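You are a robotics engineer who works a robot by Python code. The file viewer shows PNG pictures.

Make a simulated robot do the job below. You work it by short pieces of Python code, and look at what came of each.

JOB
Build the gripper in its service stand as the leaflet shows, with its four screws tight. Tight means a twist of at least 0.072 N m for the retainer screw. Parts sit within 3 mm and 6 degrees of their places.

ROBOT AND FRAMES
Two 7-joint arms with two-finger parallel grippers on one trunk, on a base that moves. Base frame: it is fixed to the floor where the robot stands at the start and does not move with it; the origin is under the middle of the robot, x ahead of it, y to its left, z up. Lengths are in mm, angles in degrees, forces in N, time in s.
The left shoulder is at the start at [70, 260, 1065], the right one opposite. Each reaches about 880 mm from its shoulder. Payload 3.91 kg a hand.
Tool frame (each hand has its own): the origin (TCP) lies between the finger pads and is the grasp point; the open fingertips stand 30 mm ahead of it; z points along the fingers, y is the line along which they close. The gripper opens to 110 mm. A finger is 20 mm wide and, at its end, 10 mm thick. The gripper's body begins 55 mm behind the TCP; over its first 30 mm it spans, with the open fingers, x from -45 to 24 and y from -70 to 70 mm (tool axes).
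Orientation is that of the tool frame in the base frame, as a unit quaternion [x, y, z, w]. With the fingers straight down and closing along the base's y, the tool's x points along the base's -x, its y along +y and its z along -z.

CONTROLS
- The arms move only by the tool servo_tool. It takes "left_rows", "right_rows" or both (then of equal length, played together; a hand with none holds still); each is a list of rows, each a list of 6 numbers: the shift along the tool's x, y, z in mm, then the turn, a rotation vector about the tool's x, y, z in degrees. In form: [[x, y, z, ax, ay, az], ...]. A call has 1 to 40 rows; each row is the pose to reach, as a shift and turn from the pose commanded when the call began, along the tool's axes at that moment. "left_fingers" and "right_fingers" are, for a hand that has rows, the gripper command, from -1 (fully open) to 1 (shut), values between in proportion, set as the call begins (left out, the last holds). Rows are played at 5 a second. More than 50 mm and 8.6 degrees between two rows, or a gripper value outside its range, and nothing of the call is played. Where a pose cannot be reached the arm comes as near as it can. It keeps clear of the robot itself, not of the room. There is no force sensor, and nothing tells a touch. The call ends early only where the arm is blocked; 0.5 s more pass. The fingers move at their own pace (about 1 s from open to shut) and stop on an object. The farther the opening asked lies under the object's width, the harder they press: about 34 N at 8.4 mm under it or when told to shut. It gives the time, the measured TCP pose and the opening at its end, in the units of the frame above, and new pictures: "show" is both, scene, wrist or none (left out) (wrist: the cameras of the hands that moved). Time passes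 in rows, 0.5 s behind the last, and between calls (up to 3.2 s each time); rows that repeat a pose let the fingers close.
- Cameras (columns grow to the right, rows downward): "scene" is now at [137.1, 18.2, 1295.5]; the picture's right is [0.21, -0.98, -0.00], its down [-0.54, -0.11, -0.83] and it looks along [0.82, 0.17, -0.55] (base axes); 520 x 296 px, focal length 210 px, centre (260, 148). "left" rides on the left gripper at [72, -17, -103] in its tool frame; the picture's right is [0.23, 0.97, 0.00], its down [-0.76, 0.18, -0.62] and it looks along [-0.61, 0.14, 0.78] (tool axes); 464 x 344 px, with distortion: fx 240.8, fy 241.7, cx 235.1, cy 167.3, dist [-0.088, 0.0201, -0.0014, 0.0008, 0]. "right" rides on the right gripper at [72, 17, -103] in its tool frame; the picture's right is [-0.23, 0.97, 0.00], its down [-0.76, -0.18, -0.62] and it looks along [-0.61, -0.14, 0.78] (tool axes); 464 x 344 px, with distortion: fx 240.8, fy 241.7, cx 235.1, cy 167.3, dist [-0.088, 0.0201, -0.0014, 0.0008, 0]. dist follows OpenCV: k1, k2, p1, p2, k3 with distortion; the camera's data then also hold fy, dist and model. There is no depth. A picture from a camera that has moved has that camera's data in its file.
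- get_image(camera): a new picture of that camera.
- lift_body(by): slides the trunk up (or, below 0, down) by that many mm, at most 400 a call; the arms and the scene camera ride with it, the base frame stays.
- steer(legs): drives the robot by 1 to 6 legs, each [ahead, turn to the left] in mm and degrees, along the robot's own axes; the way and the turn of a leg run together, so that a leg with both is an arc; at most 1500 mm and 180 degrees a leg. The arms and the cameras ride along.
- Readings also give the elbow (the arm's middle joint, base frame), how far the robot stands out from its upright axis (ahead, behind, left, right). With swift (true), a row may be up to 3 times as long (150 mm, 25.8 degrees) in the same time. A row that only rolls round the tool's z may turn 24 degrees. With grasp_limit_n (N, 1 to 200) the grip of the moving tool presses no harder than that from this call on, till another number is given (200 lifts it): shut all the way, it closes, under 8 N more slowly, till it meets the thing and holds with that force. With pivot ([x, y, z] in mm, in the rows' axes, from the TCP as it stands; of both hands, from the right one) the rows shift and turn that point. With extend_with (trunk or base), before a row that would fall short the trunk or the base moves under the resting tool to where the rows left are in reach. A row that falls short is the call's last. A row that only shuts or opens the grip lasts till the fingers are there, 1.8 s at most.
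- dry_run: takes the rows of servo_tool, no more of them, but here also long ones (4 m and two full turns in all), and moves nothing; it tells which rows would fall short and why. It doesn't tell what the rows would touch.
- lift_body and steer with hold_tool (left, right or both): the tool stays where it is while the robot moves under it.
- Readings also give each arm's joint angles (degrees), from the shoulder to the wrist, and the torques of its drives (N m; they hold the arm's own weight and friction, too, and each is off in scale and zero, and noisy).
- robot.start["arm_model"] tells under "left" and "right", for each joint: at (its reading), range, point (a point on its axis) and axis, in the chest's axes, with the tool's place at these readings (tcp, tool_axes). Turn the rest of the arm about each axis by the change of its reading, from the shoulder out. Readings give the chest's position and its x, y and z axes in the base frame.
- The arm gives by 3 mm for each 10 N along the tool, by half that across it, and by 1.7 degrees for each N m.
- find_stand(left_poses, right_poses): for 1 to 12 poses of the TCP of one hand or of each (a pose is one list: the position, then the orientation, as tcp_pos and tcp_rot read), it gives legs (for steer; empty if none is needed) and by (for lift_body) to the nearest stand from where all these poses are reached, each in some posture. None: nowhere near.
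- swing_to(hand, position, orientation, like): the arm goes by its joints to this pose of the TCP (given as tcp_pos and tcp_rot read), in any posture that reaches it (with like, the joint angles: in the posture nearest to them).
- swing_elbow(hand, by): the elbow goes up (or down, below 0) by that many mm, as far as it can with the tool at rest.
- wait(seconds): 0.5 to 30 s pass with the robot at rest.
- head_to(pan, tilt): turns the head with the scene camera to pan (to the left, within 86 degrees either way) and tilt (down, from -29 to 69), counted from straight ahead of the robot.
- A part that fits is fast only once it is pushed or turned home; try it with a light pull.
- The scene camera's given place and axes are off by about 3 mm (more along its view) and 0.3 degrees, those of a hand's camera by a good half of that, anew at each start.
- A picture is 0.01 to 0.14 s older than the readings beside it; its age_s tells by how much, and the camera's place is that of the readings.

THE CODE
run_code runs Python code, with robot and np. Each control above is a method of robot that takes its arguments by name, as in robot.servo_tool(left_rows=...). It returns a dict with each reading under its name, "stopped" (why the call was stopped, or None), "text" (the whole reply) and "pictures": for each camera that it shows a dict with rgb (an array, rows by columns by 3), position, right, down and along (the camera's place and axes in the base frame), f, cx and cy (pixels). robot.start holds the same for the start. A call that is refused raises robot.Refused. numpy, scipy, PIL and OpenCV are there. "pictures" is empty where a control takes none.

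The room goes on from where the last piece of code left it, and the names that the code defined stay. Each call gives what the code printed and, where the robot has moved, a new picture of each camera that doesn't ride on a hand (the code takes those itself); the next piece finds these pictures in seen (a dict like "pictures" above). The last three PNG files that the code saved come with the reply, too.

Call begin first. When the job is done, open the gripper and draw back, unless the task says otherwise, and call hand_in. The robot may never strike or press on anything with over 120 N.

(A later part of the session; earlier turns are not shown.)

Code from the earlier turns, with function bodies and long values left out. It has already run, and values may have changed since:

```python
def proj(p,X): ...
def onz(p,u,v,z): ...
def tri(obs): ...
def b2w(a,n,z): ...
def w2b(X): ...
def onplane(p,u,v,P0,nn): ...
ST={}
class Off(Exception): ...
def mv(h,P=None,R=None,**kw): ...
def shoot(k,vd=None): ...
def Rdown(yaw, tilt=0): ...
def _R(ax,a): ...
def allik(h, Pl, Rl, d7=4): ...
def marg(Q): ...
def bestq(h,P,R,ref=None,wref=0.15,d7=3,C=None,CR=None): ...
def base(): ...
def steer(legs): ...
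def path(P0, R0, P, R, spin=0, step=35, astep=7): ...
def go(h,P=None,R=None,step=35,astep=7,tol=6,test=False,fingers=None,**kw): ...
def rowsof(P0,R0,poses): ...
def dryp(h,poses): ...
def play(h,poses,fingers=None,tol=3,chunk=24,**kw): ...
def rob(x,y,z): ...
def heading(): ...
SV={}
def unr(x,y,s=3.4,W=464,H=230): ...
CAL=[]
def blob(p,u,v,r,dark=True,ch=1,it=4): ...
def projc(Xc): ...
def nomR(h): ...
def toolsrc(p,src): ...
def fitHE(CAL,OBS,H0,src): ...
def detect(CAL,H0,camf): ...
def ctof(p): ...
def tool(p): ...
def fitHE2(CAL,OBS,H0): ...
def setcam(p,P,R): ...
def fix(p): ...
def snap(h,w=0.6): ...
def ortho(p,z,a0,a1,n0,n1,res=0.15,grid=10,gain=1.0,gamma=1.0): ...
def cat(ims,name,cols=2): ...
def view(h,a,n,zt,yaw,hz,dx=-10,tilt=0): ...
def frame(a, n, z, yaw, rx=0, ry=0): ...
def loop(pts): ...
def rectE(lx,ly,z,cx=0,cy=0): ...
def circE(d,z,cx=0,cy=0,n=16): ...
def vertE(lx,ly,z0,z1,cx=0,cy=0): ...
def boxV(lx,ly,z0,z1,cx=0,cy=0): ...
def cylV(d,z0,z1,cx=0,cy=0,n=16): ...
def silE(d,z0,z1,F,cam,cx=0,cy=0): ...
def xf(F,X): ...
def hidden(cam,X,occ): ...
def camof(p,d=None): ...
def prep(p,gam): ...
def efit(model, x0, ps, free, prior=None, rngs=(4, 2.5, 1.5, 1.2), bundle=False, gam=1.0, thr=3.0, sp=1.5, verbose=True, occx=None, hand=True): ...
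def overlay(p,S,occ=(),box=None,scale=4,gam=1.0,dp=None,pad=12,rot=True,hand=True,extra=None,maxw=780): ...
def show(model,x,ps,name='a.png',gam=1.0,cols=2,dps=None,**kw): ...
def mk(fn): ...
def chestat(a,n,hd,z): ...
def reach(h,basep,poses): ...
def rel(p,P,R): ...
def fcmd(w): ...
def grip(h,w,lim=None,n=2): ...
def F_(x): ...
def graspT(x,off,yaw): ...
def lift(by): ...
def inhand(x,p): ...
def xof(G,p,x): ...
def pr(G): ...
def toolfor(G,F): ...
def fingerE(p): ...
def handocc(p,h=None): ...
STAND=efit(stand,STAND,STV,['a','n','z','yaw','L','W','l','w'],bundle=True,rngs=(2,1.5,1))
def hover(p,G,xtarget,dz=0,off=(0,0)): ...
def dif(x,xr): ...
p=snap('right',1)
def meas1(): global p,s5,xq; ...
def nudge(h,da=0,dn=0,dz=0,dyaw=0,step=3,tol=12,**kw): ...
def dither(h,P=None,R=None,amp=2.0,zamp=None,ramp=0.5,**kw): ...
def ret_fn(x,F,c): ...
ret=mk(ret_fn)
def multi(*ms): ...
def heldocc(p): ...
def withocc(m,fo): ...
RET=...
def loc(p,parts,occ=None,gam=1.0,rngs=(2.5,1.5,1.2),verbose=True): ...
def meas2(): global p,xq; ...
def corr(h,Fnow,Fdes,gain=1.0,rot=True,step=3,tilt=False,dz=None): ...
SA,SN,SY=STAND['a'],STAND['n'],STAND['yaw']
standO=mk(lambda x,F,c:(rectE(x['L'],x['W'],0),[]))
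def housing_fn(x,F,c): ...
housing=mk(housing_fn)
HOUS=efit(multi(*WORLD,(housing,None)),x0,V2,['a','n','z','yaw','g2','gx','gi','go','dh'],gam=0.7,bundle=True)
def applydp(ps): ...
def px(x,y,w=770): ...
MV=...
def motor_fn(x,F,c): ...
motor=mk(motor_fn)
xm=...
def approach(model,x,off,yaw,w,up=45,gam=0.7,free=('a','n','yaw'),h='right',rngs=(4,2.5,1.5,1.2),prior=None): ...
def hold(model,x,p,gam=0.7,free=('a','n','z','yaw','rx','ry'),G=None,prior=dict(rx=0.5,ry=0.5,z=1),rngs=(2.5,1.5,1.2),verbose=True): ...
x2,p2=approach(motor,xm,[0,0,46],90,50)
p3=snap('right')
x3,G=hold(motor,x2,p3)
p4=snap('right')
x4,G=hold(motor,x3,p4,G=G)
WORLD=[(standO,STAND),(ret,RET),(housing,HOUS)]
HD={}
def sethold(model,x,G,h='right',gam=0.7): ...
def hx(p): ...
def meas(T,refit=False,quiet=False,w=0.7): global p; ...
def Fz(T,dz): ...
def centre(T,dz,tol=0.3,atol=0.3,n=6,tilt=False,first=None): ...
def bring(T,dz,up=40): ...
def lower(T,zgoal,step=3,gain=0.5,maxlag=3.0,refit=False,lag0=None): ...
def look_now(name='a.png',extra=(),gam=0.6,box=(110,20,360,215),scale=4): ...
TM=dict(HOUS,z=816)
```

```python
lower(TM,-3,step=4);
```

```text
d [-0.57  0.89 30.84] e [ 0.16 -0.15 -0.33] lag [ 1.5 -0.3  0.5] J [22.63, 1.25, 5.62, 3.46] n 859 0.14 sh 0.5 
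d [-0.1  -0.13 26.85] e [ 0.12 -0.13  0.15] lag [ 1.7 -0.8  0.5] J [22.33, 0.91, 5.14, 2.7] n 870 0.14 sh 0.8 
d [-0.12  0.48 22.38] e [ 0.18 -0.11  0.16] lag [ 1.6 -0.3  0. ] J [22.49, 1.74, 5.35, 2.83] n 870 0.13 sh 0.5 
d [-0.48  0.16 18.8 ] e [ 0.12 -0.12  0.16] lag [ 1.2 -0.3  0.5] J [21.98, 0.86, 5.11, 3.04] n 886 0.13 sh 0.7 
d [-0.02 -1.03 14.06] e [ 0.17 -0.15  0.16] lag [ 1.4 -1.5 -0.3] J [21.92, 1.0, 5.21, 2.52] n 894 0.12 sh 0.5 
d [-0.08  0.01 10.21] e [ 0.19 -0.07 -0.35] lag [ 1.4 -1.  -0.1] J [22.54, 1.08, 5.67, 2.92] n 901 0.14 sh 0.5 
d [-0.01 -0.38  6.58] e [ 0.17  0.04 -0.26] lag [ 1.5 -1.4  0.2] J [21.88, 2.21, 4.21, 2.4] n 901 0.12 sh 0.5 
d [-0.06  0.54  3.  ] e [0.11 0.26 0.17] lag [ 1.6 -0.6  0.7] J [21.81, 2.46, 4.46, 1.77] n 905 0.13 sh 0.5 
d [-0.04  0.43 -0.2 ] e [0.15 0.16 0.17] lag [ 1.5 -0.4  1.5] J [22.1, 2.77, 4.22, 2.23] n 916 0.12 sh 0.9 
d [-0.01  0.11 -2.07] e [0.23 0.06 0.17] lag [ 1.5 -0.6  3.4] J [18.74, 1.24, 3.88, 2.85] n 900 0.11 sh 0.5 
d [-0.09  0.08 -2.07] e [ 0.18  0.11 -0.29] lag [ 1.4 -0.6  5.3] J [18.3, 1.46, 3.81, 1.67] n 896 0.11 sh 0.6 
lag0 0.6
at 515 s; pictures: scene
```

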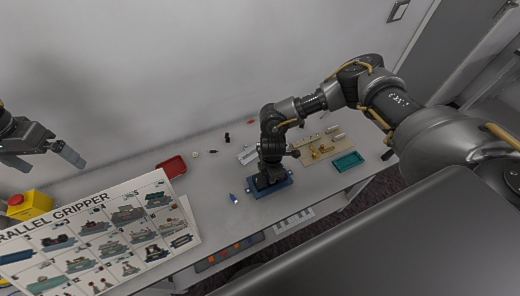

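```python
meas(TM,True)
nudge('right',dz=-2); meas(TM,True)
nudge('right',dz=6.5); meas(TM,True)
nudge('right',dz=2); meas(TM,True)
```

```text
d [-0.1   0.12 -2.06] e [ 0.17  0.11 -0.31] lag [ 1.4 -0.5  5.3] J [18.54, 1.5, 3.84, 1.28] n 892 0.12 sh 0.7  refit [ 0.3  -0.08 -0.79] [ 0.09  0.28 -0.63]
d [-0.07  0.16 -2.13] e [ 0.26  0.11 -0.31] lag [ 1.4 -0.5  7.3] J [15.63, 1.63, 2.33, 0.6] n 894 0.11 sh 0.7  refit [ 0.18 -0.04 -1.  ] [ 0.16  0.28 -0.84]
d [-0.03  0.09 -2.04] e [ 0.23  0.14 -0.22] lag [ 1.5 -0.6  0.9] J [21.72, 1.85, 4.29, 1.67] n 893 0.11 sh 0.7  refit [ 0.25 -0.09 -0.88] [ 0.14  0.28 -0.67]
d [-0.09 -0.25 -0.65] e [ 0.18  0.27 -0.23] lag [ 1.5 -0.9  0.2] J [22.34, 2.79, 4.61, 2.18] n 897 0.11 sh 0.6  refit [-0.49 -0.01 -0.66] [ 0.27  0.12 -0.3 ]
at 519 s; pictures: scene
```

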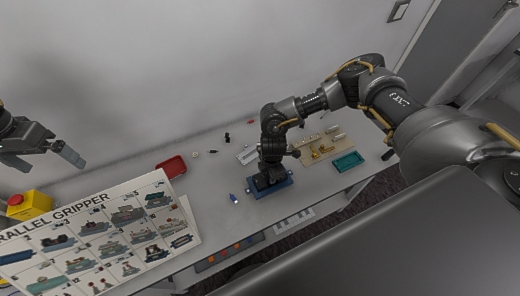

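```python
nudge('right',dz=-3); grip('right',42); nudge('right',dz=65,step=15); grip('right',90)
V3=[view('right',SA,SN,847,130,75,dx=-20),view('right',SA,SN,847,200,75,dx=-15)]
mocc=motor(dict(xm,a=HOUS['a'],n=HOUS['n'],z=815,yaw=HOUS['yaw']),V3[0])[1]
for q in V3: loc(q,WORLD,mocc,gam=0.7)
X,e=tri([(q,*blob(q,*proj(q,b2w(HOUS['a'],HOUS['n'],882))[0],3.5,dark=False,ch=None)) for q in V3]); print('shaft top',w2b(X),e)
ims=[overlay(q,*multi(*WORLD,(motor,dict(xm,a=HOUS['a'],n=HOUS['n'],z=814,yaw=HOUS['yaw'])))({},q),scale=4,box=(140,0,330,150),gam=0.55) for q in V3]
cat(ims,'a.png')
for k in ('tray','teal'):
    print(k,[w2b(onz(SV[k],*unr(*q),z)) for q,z in ({'tray':[((868,378),832),((1027,347),832),((917,540),832),((1097,495),832)],'teal':[((800,152),832),((938,131),832)]}[k])])
```

```text
loc n 768 med 0.11 [-0.3   0.12  0.31] [0.07 0.01 0.02]
loc n 650 med 0.19 [0.09 0.75 0.97] [-0.05 -0.03  0.03]
shaft top [1146.38  514.59  880.03] [0.13, 0.13]
tray [array([1491.8 ,  626.09,  832.  ]), array([1545.47,  624.61,  832.  ]), array([1490.67,  574.82,  832.  ]), array([1545.96,  574.23,  832.  ])]
teal [array([1492.41,  576.17,  832.  ]), array([1545.86,  574.93,  832.  ])]
at 530 s; pictures: scene, a.png
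```

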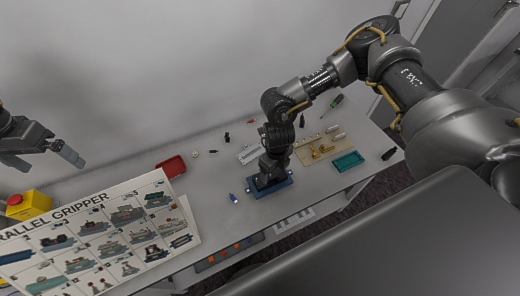

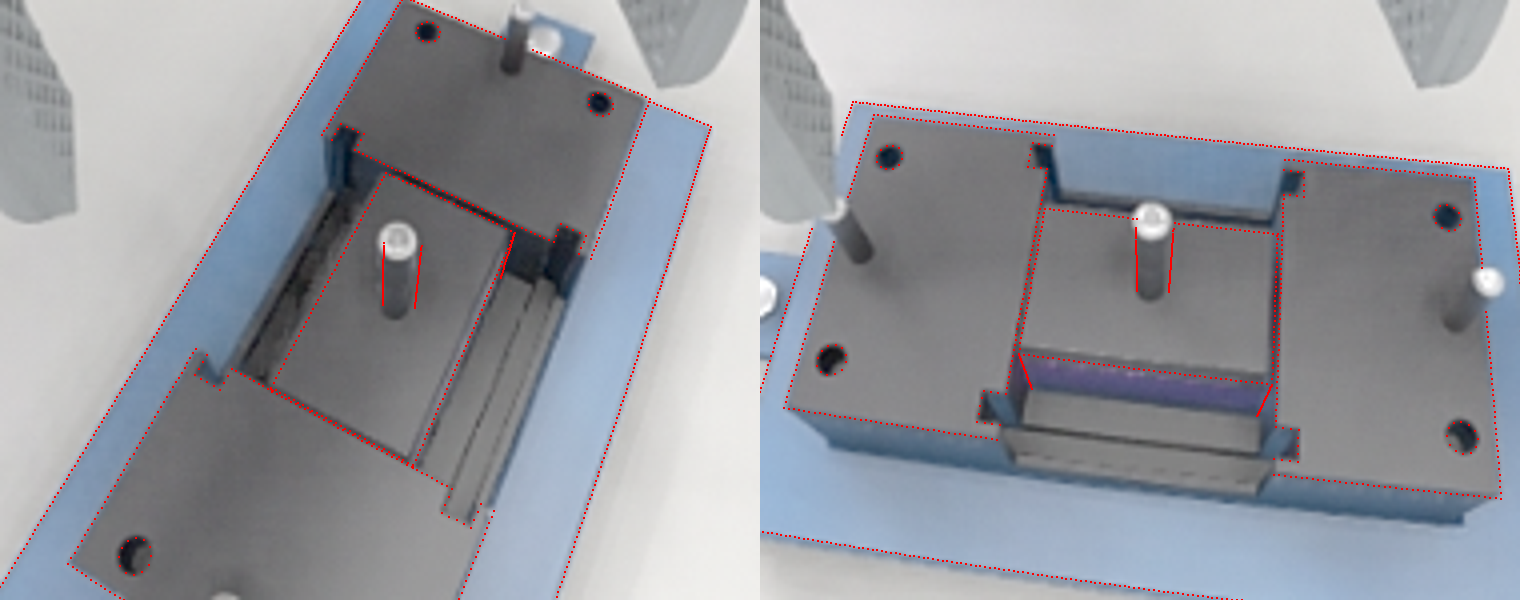

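```python
MOT=dict(xm,a=1146.3,n=514.6,z=814,yaw=HOUS['yaw'])
go('right',b2w(1300,540,960),Rdown(90))
CV=[view('right',1518,600,830,90,70,dx=-15),view('right',1518,585,830,180,70,dx=-5),view('right',1518,600,830,30,70,dx=-5)]
cat([ortho(q,830,1475,1560,555,645,0.165) for q in CV],'a.png',3)
```

```text
at 545 s; pictures: scene, a.png
```

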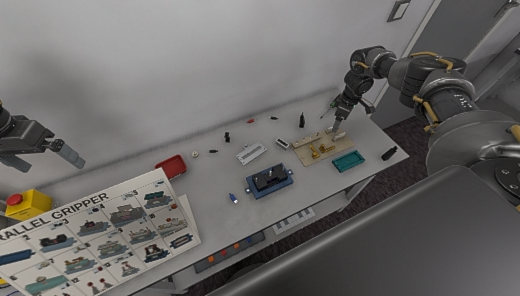

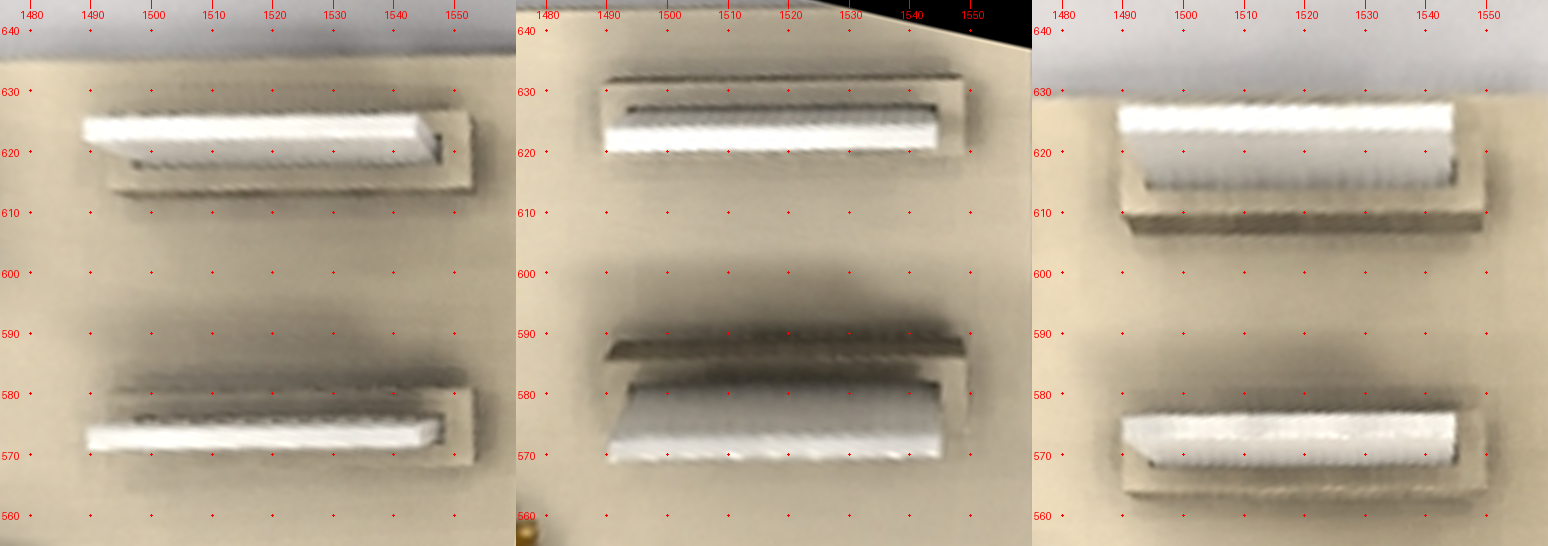

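```python
def cover_fn(x,F,c):
    L,W,H=x['L'],x['W'],x['H']; z0=x.get('z0',0)
    E=rectE(L,W,H)+vertE(L,W,z0,H)+(rectE(L,W,0) if z0==0 else [])
    return E,[boxV(L,W,0,H)]
cover=mk(cover_fn)
COV=[efit(cover,dict(a=1517.8,n=n,z=803.5,yaw=0.5,L=54,W=4,H=30,z0=9,rx=0,ry=0),CV,['a','n','z','yaw','L','W','rx'],bundle=True,gam=1.3,rngs=(2,1.5,1.2),prior=dict(rx=1)) for n in(573,623.3)]
show(cover,COV[0],CV,gam=1.3,cols=3,maxw=500)
```

```text
n 322 med px 0.17 a=1518.16±0.38 n=573.61±0.51 z=804.90±0.97 yaw=0.48±0.18 L=53.25±0.48 W=3.66±0.09 rx=0.35±0.82
n 327 med px 0.11 a=1517.49±0.36 n=623.29±0.55 z=804.51±0.96 yaw=0.60±0.16 L=53.43±0.43 W=3.81±0.08 rx=0.35±0.87
at 545 s; pictures: a.png
```

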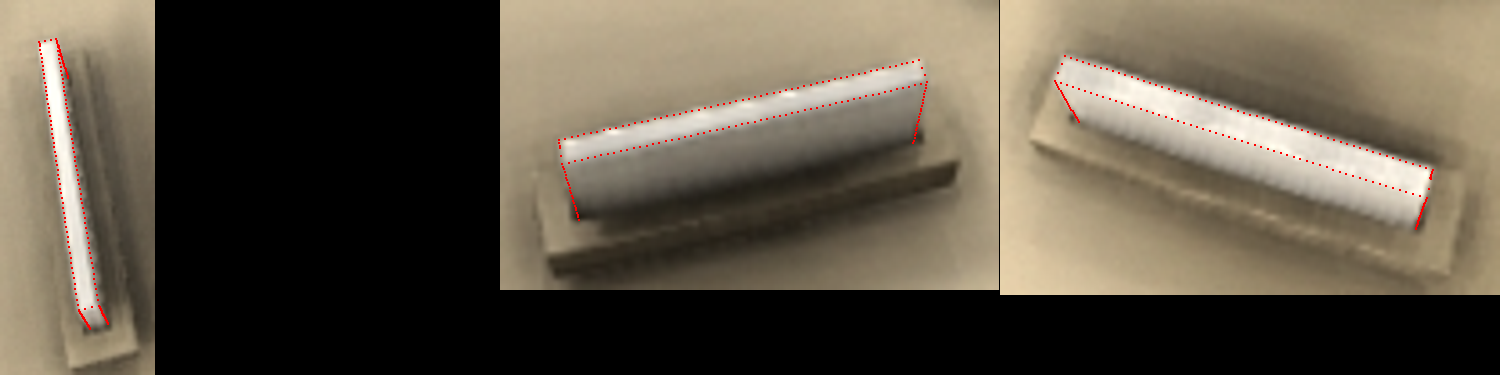

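```python
for c in COV: c.update(L=53.8,W=3.9,H=30,z=804,rx=0)
x2,p2=approach(cover,COV[0],[-6,0,50],90,22,gam=1.3,up=35,rngs=(2.5,1.5,1.2))
print(grip('right',0)); p3=snap('right'); x3,G=hold(cover,x2,p3,gam=1.3)
nudge('right',dz=12,step=3); nudge('right',dz=75,step=15); p4=snap('right')
show(cover,dict(xof(G,p4,x3),z0=0),[p4],gam=1,pad=30)
```

```text
n 109 med px 0.22 a=1517.78±0.48 n=573.30±0.09 yaw=0.94±0.31
n 134 med px 0.29 a=1517.79±0.40 n=573.86±0.12 yaw=0.44±0.21 z=803.73±0.94
tool in part [-6.38  0.39 50.44] want [-6, 0, 50]
2.8
n 61 med px 0.13 a=1517.76±0.53 n=574.26±0.37 z=803.82±0.98 yaw=0.74±0.69 rx=-0.06±0.47 ry=0.01±0.50
in hand (array([ 6.29,  0.06, 50.15]), array([0.07, 0.02, 0.23])) 2.8
at 555 s; pictures: scene, a.png
```

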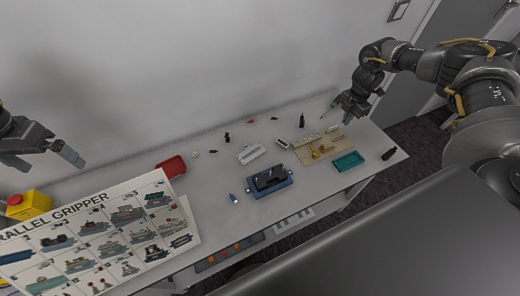

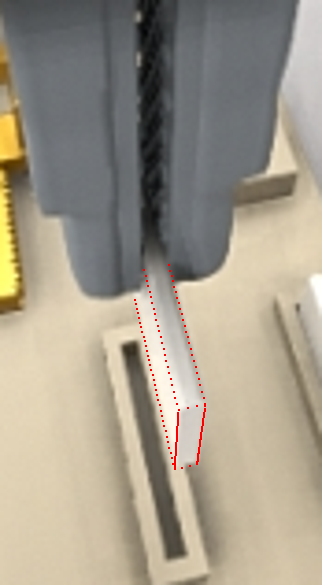

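```python
def sub(xp,dx,dy,z,yaw=0):
    b=w2b(xf(F_(xp),[dx,dy,0])); return dict(a=b[0],n=b[1],z=z,yaw=xp['yaw']+yaw,rx=0,ry=0)
occ_only=lambda m:(lambda x,p:(np.zeros((0,2,3)),m(x,p)[1]))
WORLD=[(standO,STAND),(ret,RET),(housing,HOUS),(occ_only(motor),MOT)]
sethold(cover,dict(x3,z0=0),G,gam=1.0)
TC1=sub(HOUS,0,24.05,818)
nudge('right',dz=15,step=15)
bring(TC1,33,up=50); centre(TC1,33,atol=0.4)
y=efit(cover,hx(p),[p],['a','n','yaw','H','z','W'],prior=dict(z=0.5,H=2,yaw=0.3),rngs=(2,1.5,1.2)); print(dif(y,TC1))
look_now(box=(170,50,310,180),scale=7)
```

```text
d [-0.56 -1.39 84.26] e [-0.06  0.06 -0.07] lag [-0.5 -1.3  1.3] J [23.44, 0.04, 5.56, 1.55] n 755 0.12 sh 0.8 
d [ 2.29 -1.48 36.15] e [ 0.   0.1 -0.1] lag [ 1.9 -2.8  0.4] J [22.56, 0.63, 5.15, 2.12] n 859 0.13 sh 1.0 
d [-0.01  0.08 33.02] e [-0.06  0.02  0.43] lag [ 1.8 -2.7  0.4] J [22.77, 0.79, 5.02, 2.55] n 875 0.10 sh 0.4 
d [-0.08  0.2  33.26] e [-0.01 -0.03 -0.09] lag [ 1.7 -2.6  0.7] J [23.05, 1.4, 5.48, 2.67] n 869 0.12 sh 0.4 
n 97 med px 0.08 a=1145.42±0.37 n=539.40±0.14 yaw=0.28±0.25 H=29.64±1.03 z=851.25±0.50 W=3.95±0.15
(array([-0.16,  0.3 , 33.25]), array([-0.01, -0.03, -0.04]))
at 565 s; pictures: scene, a.png
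```

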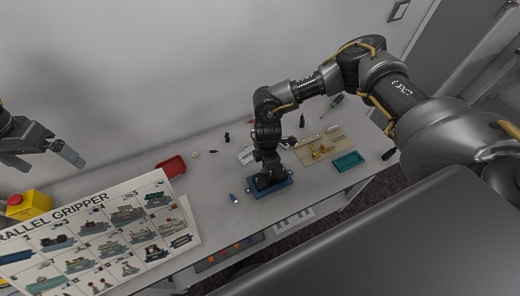

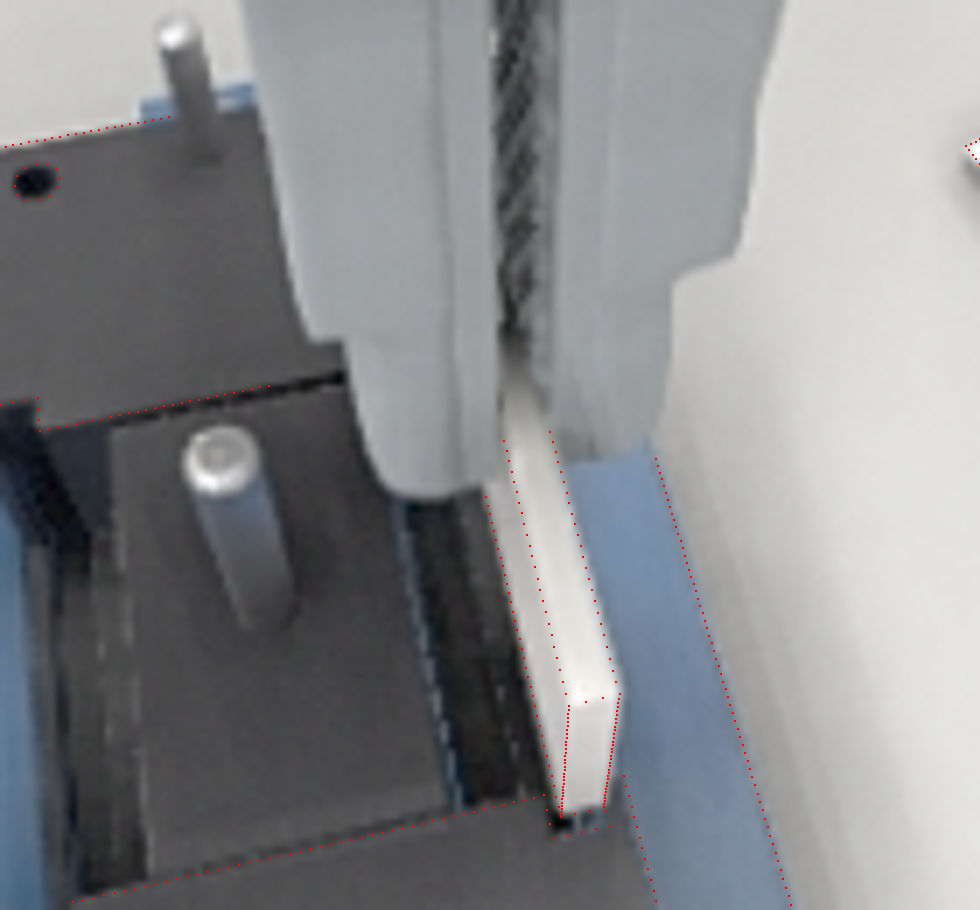

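```python
q=SV['tray']; P,R=q['T']
for pt in [(415,470),(390,455),(350,407),(302,403),(263,365),(235,330),(130,225),(1075,335),(1110,315),(1145,245),(1190,228),(1300,50)]:
    X=onplane(q,*unr(*pt),P+10*R[:,0],R[:,0]); t=R.T@(X-P); print(pt,'out of pad face %.1f  above tip %.1f'%(abs(t[1])-55,30-t[2]))
```

```text
(415, 470) out of pad face 8.0  above tip 3.0
(390, 455) out of pad face 9.5  above tip 10.2
(350, 407) out of pad face 8.9  above tip 27.5
(302, 403) out of pad face 14.2  above tip 31.1
(263, 365) out of pad face 14.3  above tip 42.3
(235, 330) out of pad face 13.6  above tip 50.9
(130, 225) out of pad face 13.8  above tip 71.9
(1075, 335) out of pad face 2.9  above tip 0.8
(1110, 315) out of pad face 8.5  above tip 5.9
(1145, 245) out of pad face 7.1  above tip 28.3
(1190, 228) out of pad face 14.6  above tip 30.6
(1300, 50) out of pad face 14.6  above tip 68.6
at 565 s; pictures: none, as the robot has not moved
```

```python
def handocc(p,h=None):
    F=p['T']; w=p['w']/2; o=[]
    for s in(-1,1):
        o.append(xf(F,boxV(21,11,-2,30.5,0,s*(w+5.2))))
        o.append(xf(F,[(x,s*y,z) for x in(-11,11) for y,z in[(w-0.2,4),(w+11,4),(w+16,0),(w+16,-55),(w-0.2,-55)]]))
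    o.append(xf(F,boxV(71,150,-85,-53,cx=-9)))
    return o
def lower(T,zgoal,step=3,gain=0.4,maxlag=3.0,refit=False,lag0=None,over=1.0):
    h=HD['h']; x=hx(p); d,e=dif(x,T); 
    if lag0 is None: lag0=w2b(p['T'][0]-p['cmd'][0])[2]
    for i in range(30):
        dz=-min(step,max(1.2,d[2]-zgoal+over*0.3))
        corr(h,F_(hx(p)),Fz(T,0),gain,dz=dz,step=2); d,e,lag=meas(T,refit)
        if lag[2]-lag0>maxlag or d[2]<zgoal+0.4: break
    print('lag0',round(lag0,1)); return d,e,lag
lower(TC1,25,step=2.5,maxlag=2,refit=True); look_now(box=(170,50,310,180),scale=6)
```

```text
d [ 0.51  1.47 30.78] e [-0.07  0.02 -0.07] lag [ 2.3 -1.1  0.7] J [23.12, 0.56, 4.91, 1.68] n 882 0.11 sh 0.4  refit [ 0.33  1.48 30.77] [-0.07  0.12  0.17]
d [-0.09  0.4  29.18] e [-0.11  0.08 -0.06] lag [ 1.9 -1.6  1.6] J [22.68, 0.53, 5.67, 1.62] n 886 0.10 sh 0.7  refit [-0.16  0.4  29.18] [-0.13  0.17  0.16]
d [-0.38  0.58 25.33] e [ 0.04 -0.01 -0.08] lag [ 1.5 -1.4  0.3] J [23.28, 0.55, 5.88, 2.57] n 904 0.16 sh 0.6  refit [-0.42  0.57 25.32] [-0.    0.07  0.12]
lag0 0.7
at 570 s; pictures: scene, a.png
```

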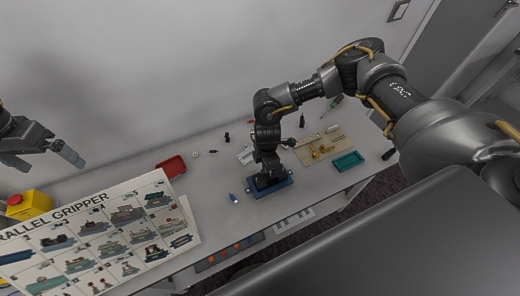

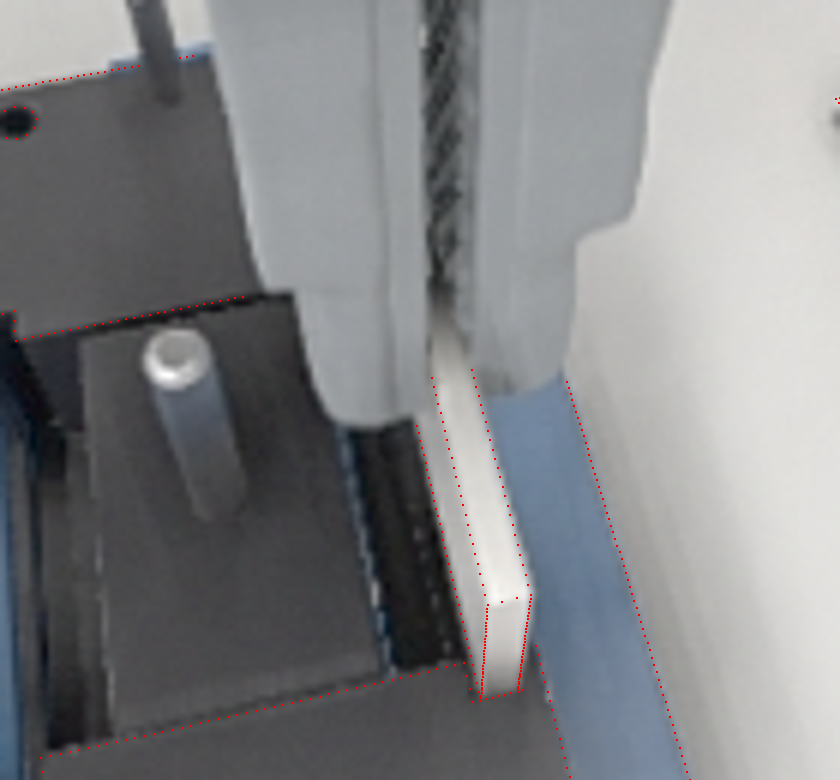

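```python
lower(TC1,11,step=4,maxlag=2.5)
print(grip('right',9)); 
nudge('right',dz=50,step=10)
p=snap('right'); loc(p,WORLD,cover(dict(HD['x'],**TC1),p)[1],gam=0.7)
y=efit(cover,dict(HD['x'],**TC1,z0=28),[p],['a','n','z','yaw'],prior=dict(a=0.5,n=0.5,yaw=0.5),rngs=(4,2,1.2)); print(dif(y,TC1))
cat([overlay(p,*multi(*WORLD,(cover,y))({},p),scale=5,box=(130,0,330,150),gam=0.6)],'a.png')
```

```text
d [ 0.14 -0.47 21.52] e [ 0.01 -0.01 -0.07] lag [ 1.9 -2.2  0.5] J [23.17, 0.46, 5.45, 1.76] n 918 0.14 sh 0.4 
d [-0.8   0.27 17.52] e [ 0.03 -0.02 -0.05] lag [ 1.  -1.6  0.4] J [23.64, 1.29, 5.32, 2.34] n 905 0.13 sh 0.6 
d [ 0.18  0.36 13.31] e [ 0.    0.01 -0.05] lag [ 1.7 -1.4  0.2] J [22.69, 0.88, 4.91, 2.2] n 907 0.13 sh 1.0 
d [-0.    0.62 10.88] e [ 0.04  0.04 -0.07] lag [ 1.6 -1.   0.4] J [22.7, 1.25, 5.72, 1.98] n 899 0.12 sh 1.1 
lag0 0.3
9.3
loc n 810 med 0.14 [ 0.39 -0.89  0.11] [ 0.04 -0.02  0.04]
n 84 med px 0.10 a=1145.61±0.46 n=539.39±0.25 z=818.86±3.06 yaw=0.37±0.28
(array([0.03, 0.28, 0.86]), array([0.  , 0.  , 0.05]))
at 580 s; pictures: scene, a.png
```

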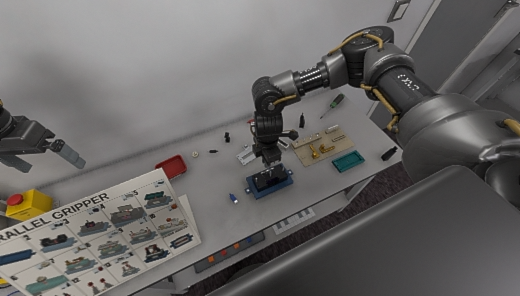

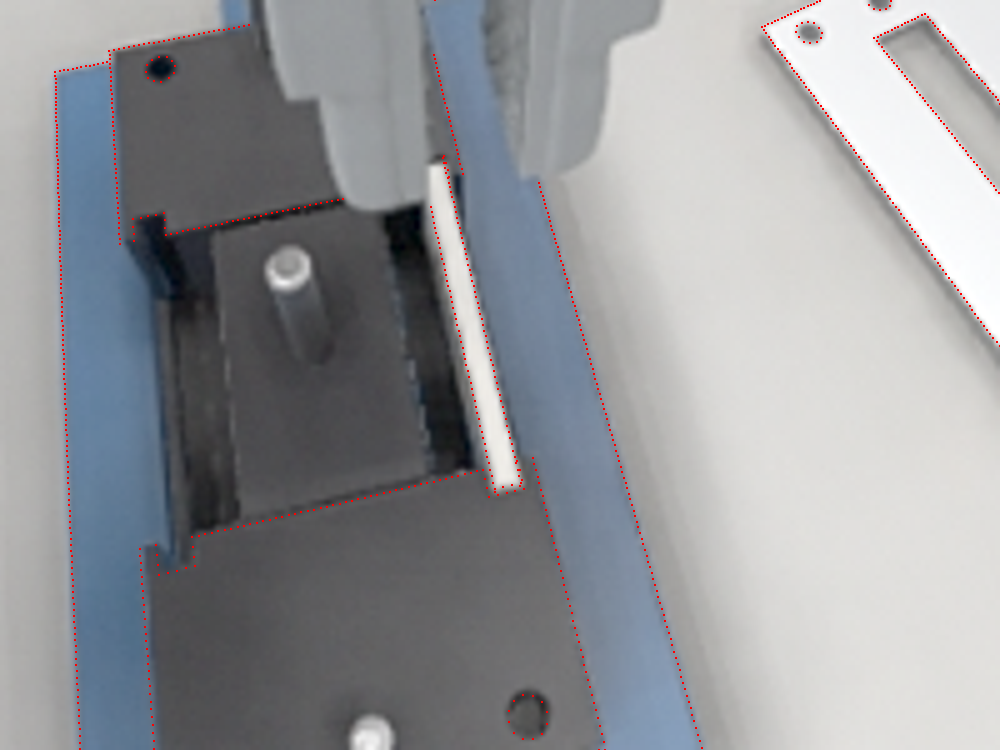

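```python
C1=dict(HD['x'],**TC1)
nudge('right',dz=40,step=20)
go('right',b2w(1500,610,950),Rdown(90))
x2,p2=approach(cover,COV[1],[-6,0,50],90,22,gam=1.3,up=35,rngs=(2.5,1.5,1.2))
print(grip('right',0)); p3=snap('right'); x3,G=hold(cover,x2,p3,gam=1.3)
nudge('right',dz=12,step=3); nudge('right',dz=90,step=15)
sethold(cover,dict(x3,z0=0),G,gam=1.0)
TC2=sub(HOUS,0,-24.05,818)
WORLD=[(standO,STAND),(ret,RET),(housing,HOUS),(occ_only(motor),MOT),(occ_only(cover),C1)]
bring(TC2,33,up=55); meas(TC2)
y,G=hold(cover,HD['x'],p,1.0,G=HD['G'],prior=dict(z=0.3,rx=0.3,ry=0.3,yaw=0.3),rngs=(2,1.5,1.2)); HD['G']=G
centre(TC2,33,atol=0.4)
look_now(box=(170,50,310,180),scale=6)
```

```text
n 112 med px 0.17 a=1516.60±0.32 n=622.89±0.08 yaw=0.59±0.29
n 126 med px 0.16 a=1517.44±0.44 n=623.08±0.13 yaw=1.58±0.22 z=803.76±0.87
tool in part [-5.48 -0.7  49.68] want [-6, 0, 50]
2.6
n 58 med px 0.06 a=1517.05±0.52 n=622.82±0.38 z=803.73±0.98 yaw=0.54±0.76 rx=-0.03±0.47 ry=0.01±0.49
in hand (array([ 5.68,  0.26, 49.89]), array([-0.04,  0.07,  0.15])) 2.6
d [ 2.61 -2.11 86.91] e [0.02 0.02 0.3 ] lag [ 2.6 -2.1 -1.1] J [21.29, 0.45, 4.76, 2.5] n 797 0.19 sh 0.7 
d [-1.36  0.26 38.58] e [-0.1  -0.09 -0.17] lag [ 1.2 -1.8  0.5] J [21.96, 0.38, 5.07, 3.0] n 897 0.15 sh 0.8 
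n 96 med px 0.09 a=1144.46±0.31 n=491.38±0.12 z=856.57±0.30 yaw=0.19±0.26 rx=-0.04±0.21 ry=-0.06±0.29
in hand (array([ 5.65,  0.14, 49.9 ]), array([0.02, 0.04, 0.11])) 2.6
d [-1.4   0.39 38.65] e [-0.03 -0.07 -0.14] lag [ 1.2 -1.8  0.6] J [21.5, 1.05, 4.97, 3.55] n 912 0.14 sh 0.8 
d [ 0.83  1.   33.43] e [-0.09 -0.03 -0.16] lag [ 2.  -0.7  1. ] J [21.04, 0.66, 5.49, 2.98] n 914 0.16 sh 1.2 
d [-0.22 -0.21 32.66] e [ 0.01 -0.05 -0.15] lag [ 1.6 -1.3  0.5] J [21.59, 0.49, 4.75, 3.06] n 919 0.13 sh 0.6
at 602 s; pictures: scene, a.png
```

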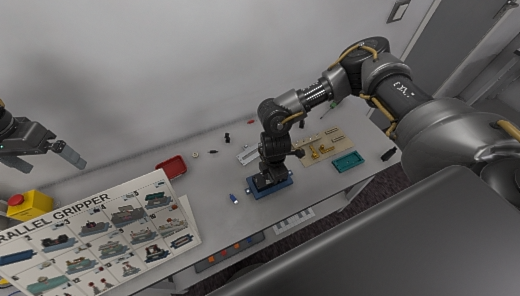

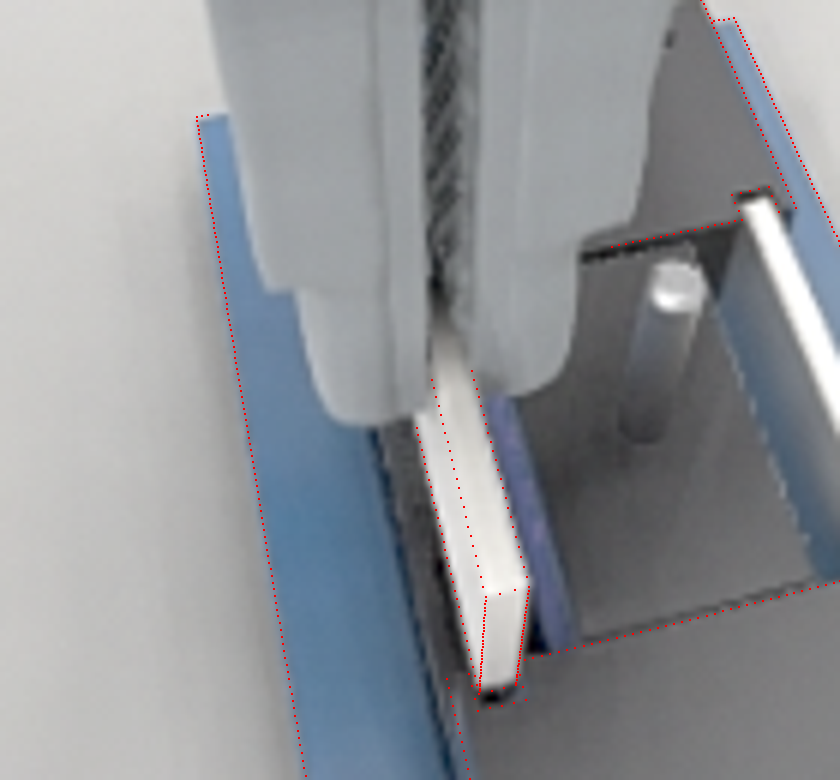

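```python
d,e,lag=lower(TC2,25,step=2.5,maxlag=2,refit=True)
if d[2]<26:
    d,e,lag=lower(TC2,11,step=4,maxlag=2.5)
    if d[2]<12:
        print(grip('right',9)); nudge('right',dz=60,step=10); grip('right',90)
        C2=dict(HD['x'],**TC2); WORLD.append((occ_only(cover),C2))
        V4=[view('right',SA,SN,847,180,68,dx=-20),view('right',SA,SN,847,15,68,dx=-20,tilt=12),view('right',SA,SN,847,180,75,dx=-10,tilt=20)]
        for q in V4: loc(q,WORLD,gam=0.7)
        for c in(C1,C2):
            y=efit(cover,dict(c,z0=27),V4,['a','n','z','yaw','ry'],rngs=(3,2,1.2)); print(dif(y,c))
        cat([overlay(q,*multi(*WORLD)({},q),scale=4,box=(140,0,330,150),gam=0.55) for q in V4[1:]],'a.png')
```

```text
d [-0.4   0.08 30.55] e [-0.05 -0.09 -0.16] lag [ 1.3 -1.   0.9] J [21.15, 0.93, 5.86, 3.09] n 922 0.16 sh 1.0  refit [-0.52  0.05 30.39] [0.03 0.02 0.05]
d [-0.57  0.02 29.55] e [0.09 0.06 0.37] lag [ 1.1 -1.2  2.4] J [18.64, 0.54, 4.41, 2.5] n 925 0.12 sh 0.7  refit [-0.72 -0.02 29.38] [0.14 0.18 0.58]
d [ 0.58  0.07 24.45] e [-0.08 -0.04  0.39] lag [ 1.9 -1.1 -0.2] J [21.75, 0.95, 4.59, 3.47] n 935 0.15 sh 0.3  refit [ 0.5   0.03 24.33] [-0.01  0.03  0.55]
lag0 0.5
d [ 0.16  0.26 20.67] e [-0.1  -0.05 -0.12] lag [ 1.7 -0.8  0. ] J [21.95, 1.3, 5.17, 3.34] n 947 0.13 sh 0.3 
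d [-0.2  -0.23 17.36] e [-0.13 -0.09 -0.12] lag [ 1.4 -1.1  0.7] J [21.43, 0.85, 5.66, 3.23] n 947 0.14 sh 1.2 
d [ 0.62 -0.27 13.52] e [-0.1  -0.09 -0.16] lag [ 2.1 -1.3  0.9] J [21.48, 0.89, 4.7, 3.14] n 956 0.14 sh 0.6 
d [ 0.53  0.22 10.27] e [-0.04 -0.05 -0.11] lag [ 2.3 -1.   0.4] J [21.71, 1.19, 5.0, 3.74] n 944 0.12 sh 0.4 
lag0 -0.2
9.7
loc n 654 med 0.17 [-0.03  0.48  0.76] [ 0.01  0.04 -0.02]
loc n 722 med 0.22 [-0.14  0.34  0.61] [-0.   -0.03 -0.03]
loc n 655 med 0.23 [0.56 0.42 0.16] [-0.02 -0.02 -0.01]
n 308 med px 0.14 a=1145.72±0.43 n=539.12±0.04 z=816.93±0.22 yaw=0.34±0.15 ry=0.32±0.82
(array([ 0.14,  0.01, -1.07]), array([0.  , 0.32, 0.02]))
n 300 med px 0.16 a=1145.94±0.55 n=491.31±0.06 z=817.64±0.27 yaw=0.23±0.22 ry=0.36±1.06
(array([ 0.09,  0.3 , -0.36]), array([ 0.  ,  0.36, -0.09]))
at 633 s; pictures: scene, a.png
```

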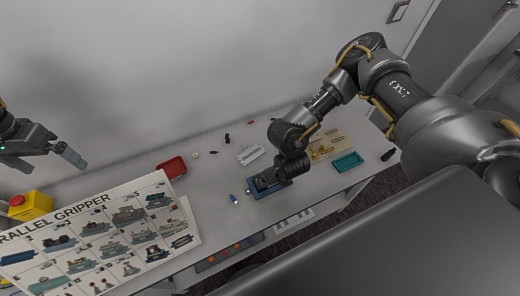

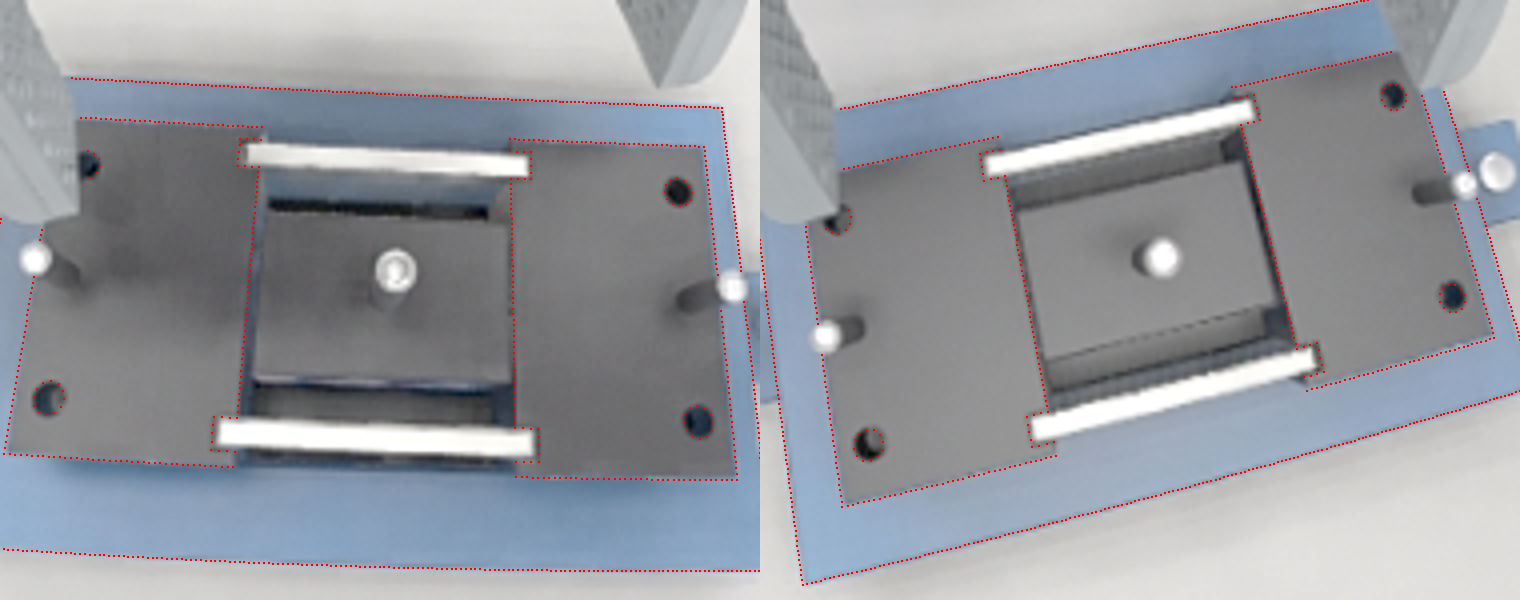

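```python
def refit_world(ps,idx,keys=('a','n','z','yaw'),gam=0.7,prior=None,rngs=(2.5,1.5,1.2)):
    for q in ps: fix(q)
    m,x=WORLD[idx]; y=efit(multi(*(WORLD[:idx]+WORLD[idx+1:]),(m,None)),x,ps,list(keys),bundle=True,gam=gam,prior=prior,rngs=rngs); applydp(ps)
    print('moved',dif(y,x)); x.update(y)
refit_world(V4,2)
for nm,x_,z_ in(('pin-',-56,869),('pin+',56,869),('shaft',0.6,880)):
    X0=xf(F_(HOUS),[x_,0,z_-810]); ob=[]
    for q in V4+V3:
        b=blob(q,*proj(q,X0)[0],3.2 if x_!=0.6 else 4.5,dark=False,ch=None)
        if b is not None: ob.append((q,*b))
    X,e=tri(ob); print(nm,F_(HOUS)[1].T@(X-F_(HOUS)[0]),e)
def teal_fn(x,F,c):
    H=x['H']; E=rectE(124,58,H)+rectE(x['pl'],x['pw'],H)+rectE(124,58,0)+vertE(124,58,0,H)+circE(x['dc'],x['hf'])
    for s in(-1,1):
        for t in(-1,0,1): E+=circE(x['dh'],H,s*56,t*20,12)
    if x.get('inner'): E+=[((-45,s*x['ys'],x['hf']),(45,s*x['ys'],x['hf'])) for s in(-1,1)]
    O=[boxV(124,58,0,x['hf']-1)]+[boxV(124,29-x['pw']/2,0,H,cy=s*(29+x['pw']/2)/2) for s in(-1,1)]+[boxV(62-x['pl']/2,58,0,H,cx=s*(62+x['pl']/2)/2) for s in(-1,1)]
    return E,O
teal=mk(teal_fn)
xt=efit(teal,dict(a=1480.6,n=458.1,z=800,yaw=0.46,rx=0,ry=0,H=14.4,pl=100,pw=44,dc=7.5,hf=7,dh=5.6,inner=1,ys=12),[CAL[i] for i in(0,2,3,6,13,14,15,21)],['a','n','z','yaw','H','pl','pw','dc','hf','dh','ys'],bundle=True)
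xt.update(inner=0)
```

```text
n 2030 med px 0.22 a=1145.68±0.07 n=514.70±0.06 z=809.54±0.14 yaw=0.45±0.06
moved (array([-0.04, -0.36, -0.45]), array([0.  , 0.  , 0.12]))
pin- [-56.25   0.12  60.19] [0.72, 0.33, 0.3, 0.23]
pin+ [56.15  0.12 59.55] [0.2, 0.21, 0.19]
shaft [ 0.5  -0.31 69.92] [0.16, 0.12, 0.24, 0.1, 0.16]
n 6342 med px 0.07 a=1480.65±0.17 n=458.25±0.17 z=798.63±0.40 yaw=0.48±0.03 H=15.57±0.34 pl=99.81±0.08 pw=44.06±0.05 dc=7.76±0.14 hf=7.35±0.34 dh=5.65±0.07 ys=11.74±0.03
at 633 s; pictures: none, as the robot has not moved
```

```python
xt.update(z=799.3,H=15,hf=6.7,pl=100,pw=44)
MOT.update(sub(HOUS,0.5,-0.3,813.5))
go('right',b2w(1300,480,960),Rdown(90))
x2,p2=approach(teal,xt,[4,0,33.5],90,76,gam=1.0)
print(grip('right',0)); p3=snap('right'); x3,G=hold(teal,x2,p3,gam=1.0)
nudge('right',dz=110,step=20); p4=snap('right'); x4,G=hold(teal,x3,p4,G=G,gam=1.0,prior=dict(rx=1,ry=1,z=2))
y=efit(teal,x4,[p4],['H','hf','z','a','n'])
show(teal,x4,[p4],gam=0.8,pad=10)
```

```text
n 692 med px 0.12 a=1480.24±0.05 n=458.01±0.04 yaw=0.45±0.06
n 626 med px 0.09 a=1480.29±0.04 n=458.45±0.04 yaw=0.51±0.05 z=799.43±0.13
tool in part [ 3.66 -0.69 35.12] want [4, 0, 33.5]
57.0
n 576 med px 0.09 a=1480.68±0.06 n=458.36±0.09 z=799.82±0.19 yaw=0.52±0.06 rx=0.03±0.40 ry=-0.14±0.17
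in hand (array([-3.97, -0.07, 35.11]), array([-0.02, -0.1 ,  0.33])) 57.0
n 575 med px 0.09 a=1478.07±0.06 n=459.05±0.13 z=909.41±0.21 yaw=0.50±0.06 rx=-0.02±0.56 ry=0.02±0.17
in hand (array([-4.08, -0.08, 35.17]), array([-0.02, -0.26,  0.35])) 57.0
n 575 med px 0.09 H=15.08±0.59 hf=6.45±0.73 z=909.35±0.63 a=1478.07±0.04 n=459.05±0.04
at 646 s; pictures: scene, a.png
```

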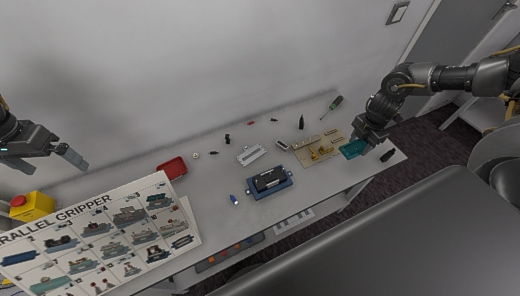

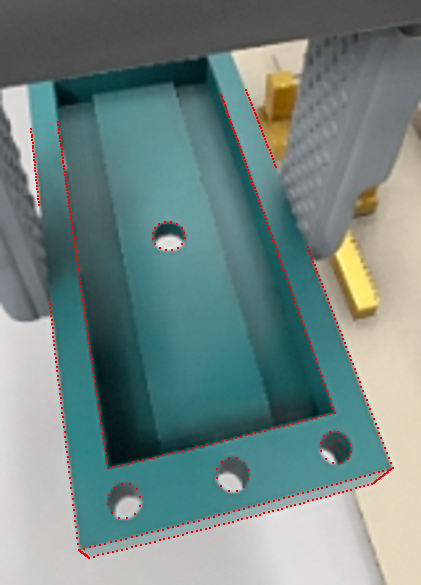

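```python
sethold(teal,x4,G,gam=1.0)
TT=sub(HOUS,0,0,HOUS['z']+38)
bring(TT,35,up=30); centre(TT,35,atol=0.3,tilt=True)
look_now(box=(130,0,340,190),scale=4.5)
```

```text
d [-0.92 -1.34 66.54] e [-0.03  0.06  0.06] lag [-0.9 -1.3  1.5] J [22.58, 0.02, 5.82, 1.94] n 531 0.09 sh 0.1 
d [ 1.16  0.68 38.21] e [0.01 0.08 0.11] lag [ 0.3 -0.6  0.7] J [22.26, 0.76, 5.7, 2.82] n 533 0.10 sh 0.4 
d [ 0.54 -0.56 35.4 ] e [-0.03  0.06  0.12] lag [ 0.9 -1.2  1.1] J [22.69, 0.08, 5.37, 2.94] n 542 0.09 sh 0.3 
d [ 0.52 -0.36 34.94] e [-0.03  0.07  0.12] lag [ 1.3 -1.3  1. ] J [21.94, 0.11, 5.32, 2.31] n 542 0.09 sh 0.4 
d [ 0.1  -0.72 35.06] e [-0.03  0.07  0.11] lag [ 1.3 -1.9  1. ] J [22.77, 0.18, 5.31, 2.78] n 542 0.09 sh 0.4 
d [ 0.34 -0.06 34.98] e [ 0.05 -0.19 -0.21] lag [ 1.4 -1.8  1. ] J [22.3, 0.46, 5.45, 2.6] n 537 0.09 sh 0.3 
d [ 0.33 -0.16 34.98] e [ 0.04 -0.19 -0.19] lag [ 1.6 -2.   1. ] J [22.36, 0.24, 4.86, 2.85] n 540 0.08 sh 0.4 
d [ 0.37 -0.16 34.98] e [ 0.04 -0.19 -0.19] lag [ 1.8 -2.1  1. ] J [22.54, 0.54, 4.98, 2.45] n 539 0.07 sh 0.4
at 659 s; pictures: scene, a.png
```

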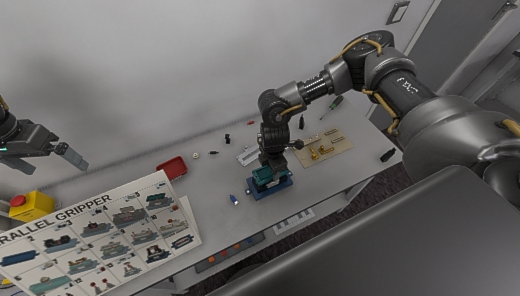

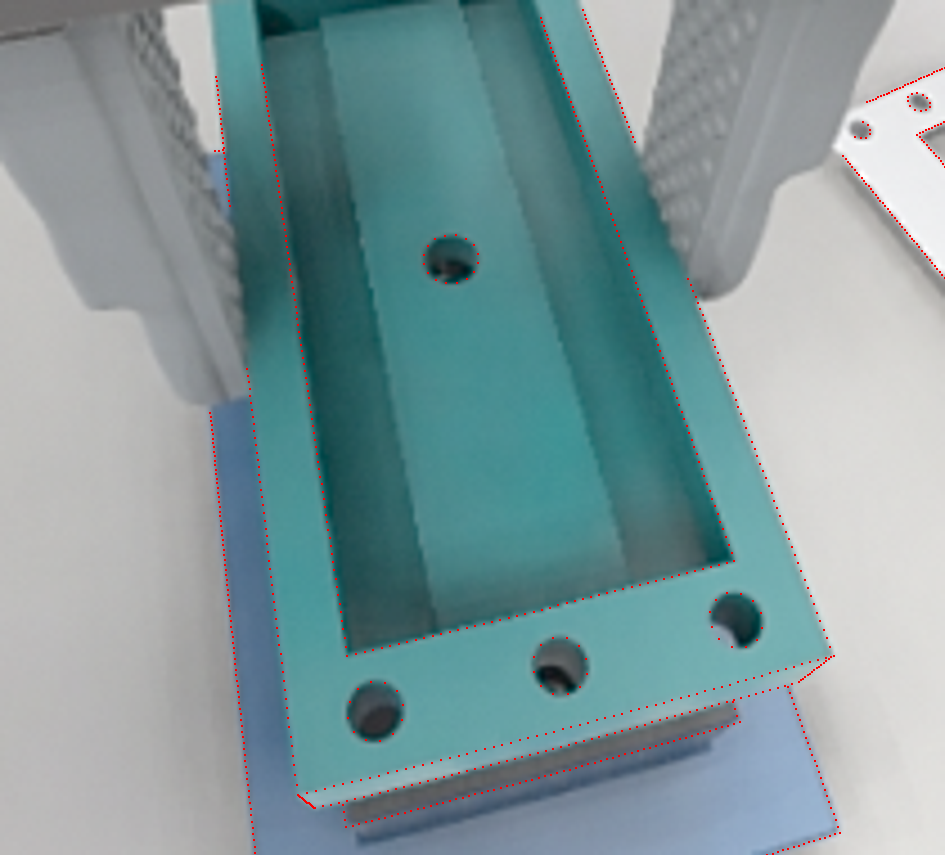

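```python
d,e,lag=lower(TT,24,step=3,maxlag=2.5)
if d[2]<25: d,e,lag=lower(TT,-3,step=3,maxlag=2.5,lag0=1.0)
look_now(box=(130,0,340,190),scale=4)
```

```text
d [ 0.41  0.34 32.5 ] e [ 0.08 -0.18 -0.19] lag [ 2.  -1.7  1.5] J [22.34, 0.68, 5.53, 2.85] n 542 0.09 sh 0.4 
d [-0.61  0.81 28.51] e [ 0.14 -0.23  0.29] lag [ 1.1 -1.1  0.5] J [23.2, 0.85, 5.5, 2.32] n 562 0.14 sh 0.8 
d [ 0.44  0.04 25.18] e [ 0.04 -0.17  0.28] lag [ 1.9 -1.5  0.2] J [22.31, 0.75, 5.41, 2.4] n 543 0.10 sh 0.4 
d [-0.4   0.65 23.89] e [-0.   -0.19 -0.2 ] lag [ 1.3 -0.9  0.4] J [22.2, 1.25, 5.72, 3.36] n 552 0.12 sh 0.8 
lag0 1.0
d [ 0.26 -0.18 20.73] e [ 0.05 -0.25 -0.18] lag [ 1.7 -1.5  0.2] J [22.08, -0.15, 5.35, 2.86] n 558 0.09 sh 0.2 
d [ 0.26  0.26 18.45] e [ 0.03 -0.17 -0.22] lag [ 1.9 -1.1  0.9] J [22.63, 0.99, 5.14, 3.27] n 562 0.08 sh 0.4 
d [-0.19 -0.08 15.12] e [ 0.   -0.21  0.3 ] lag [ 1.5 -1.3  0.6] J [23.04, 0.86, 5.7, 2.2] n 570 0.09 sh 0.7 
d [-0.16  0.22 12.52] e [ 0.01 -0.25  0.31] lag [ 1.4 -1.   1. ] J [22.92, 1.43, 4.89, 3.04] n 575 0.12 sh 0.7 
d [-0.12  0.6   9.  ] e [-0.02 -0.2   0.26] lag [ 1.4 -0.5  0.5] J [22.8, 1.21, 5.33, 3.18] n 575 0.09 sh 0.4 
d [ 0.53 -0.34  5.82] e [ 0.05 -0.17 -0.16] lag [ 2.1 -1.3  0.3] J [22.24, 0.65, 5.14, 2.99] n 655 0.10 sh 0.9 
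d [0.21 0.06 2.89] e [ 0.05 -0.18 -0.24] lag [ 1.9 -1.   0.4] J [22.36, 0.72, 5.18, 3.43] n 661 0.08 sh 0.5 
d [-0.04 -0.54  0.2 ] e [ 0.1   0.01 -0.18] lag [ 1.9 -1.6  0.7] J [21.5, 0.63, 4.78, 2.66] n 664 0.10 sh 0.7 
d [-0.09  0.21  0.32] e [ 0.06  0.01 -0.06] lag [ 1.8 -1.1  3.8] J [19.15, -0.23, 3.43, 1.45] n 670 0.12 sh 0.8 
lag0 1.0
at 678 s; pictures: scene, a.png
```

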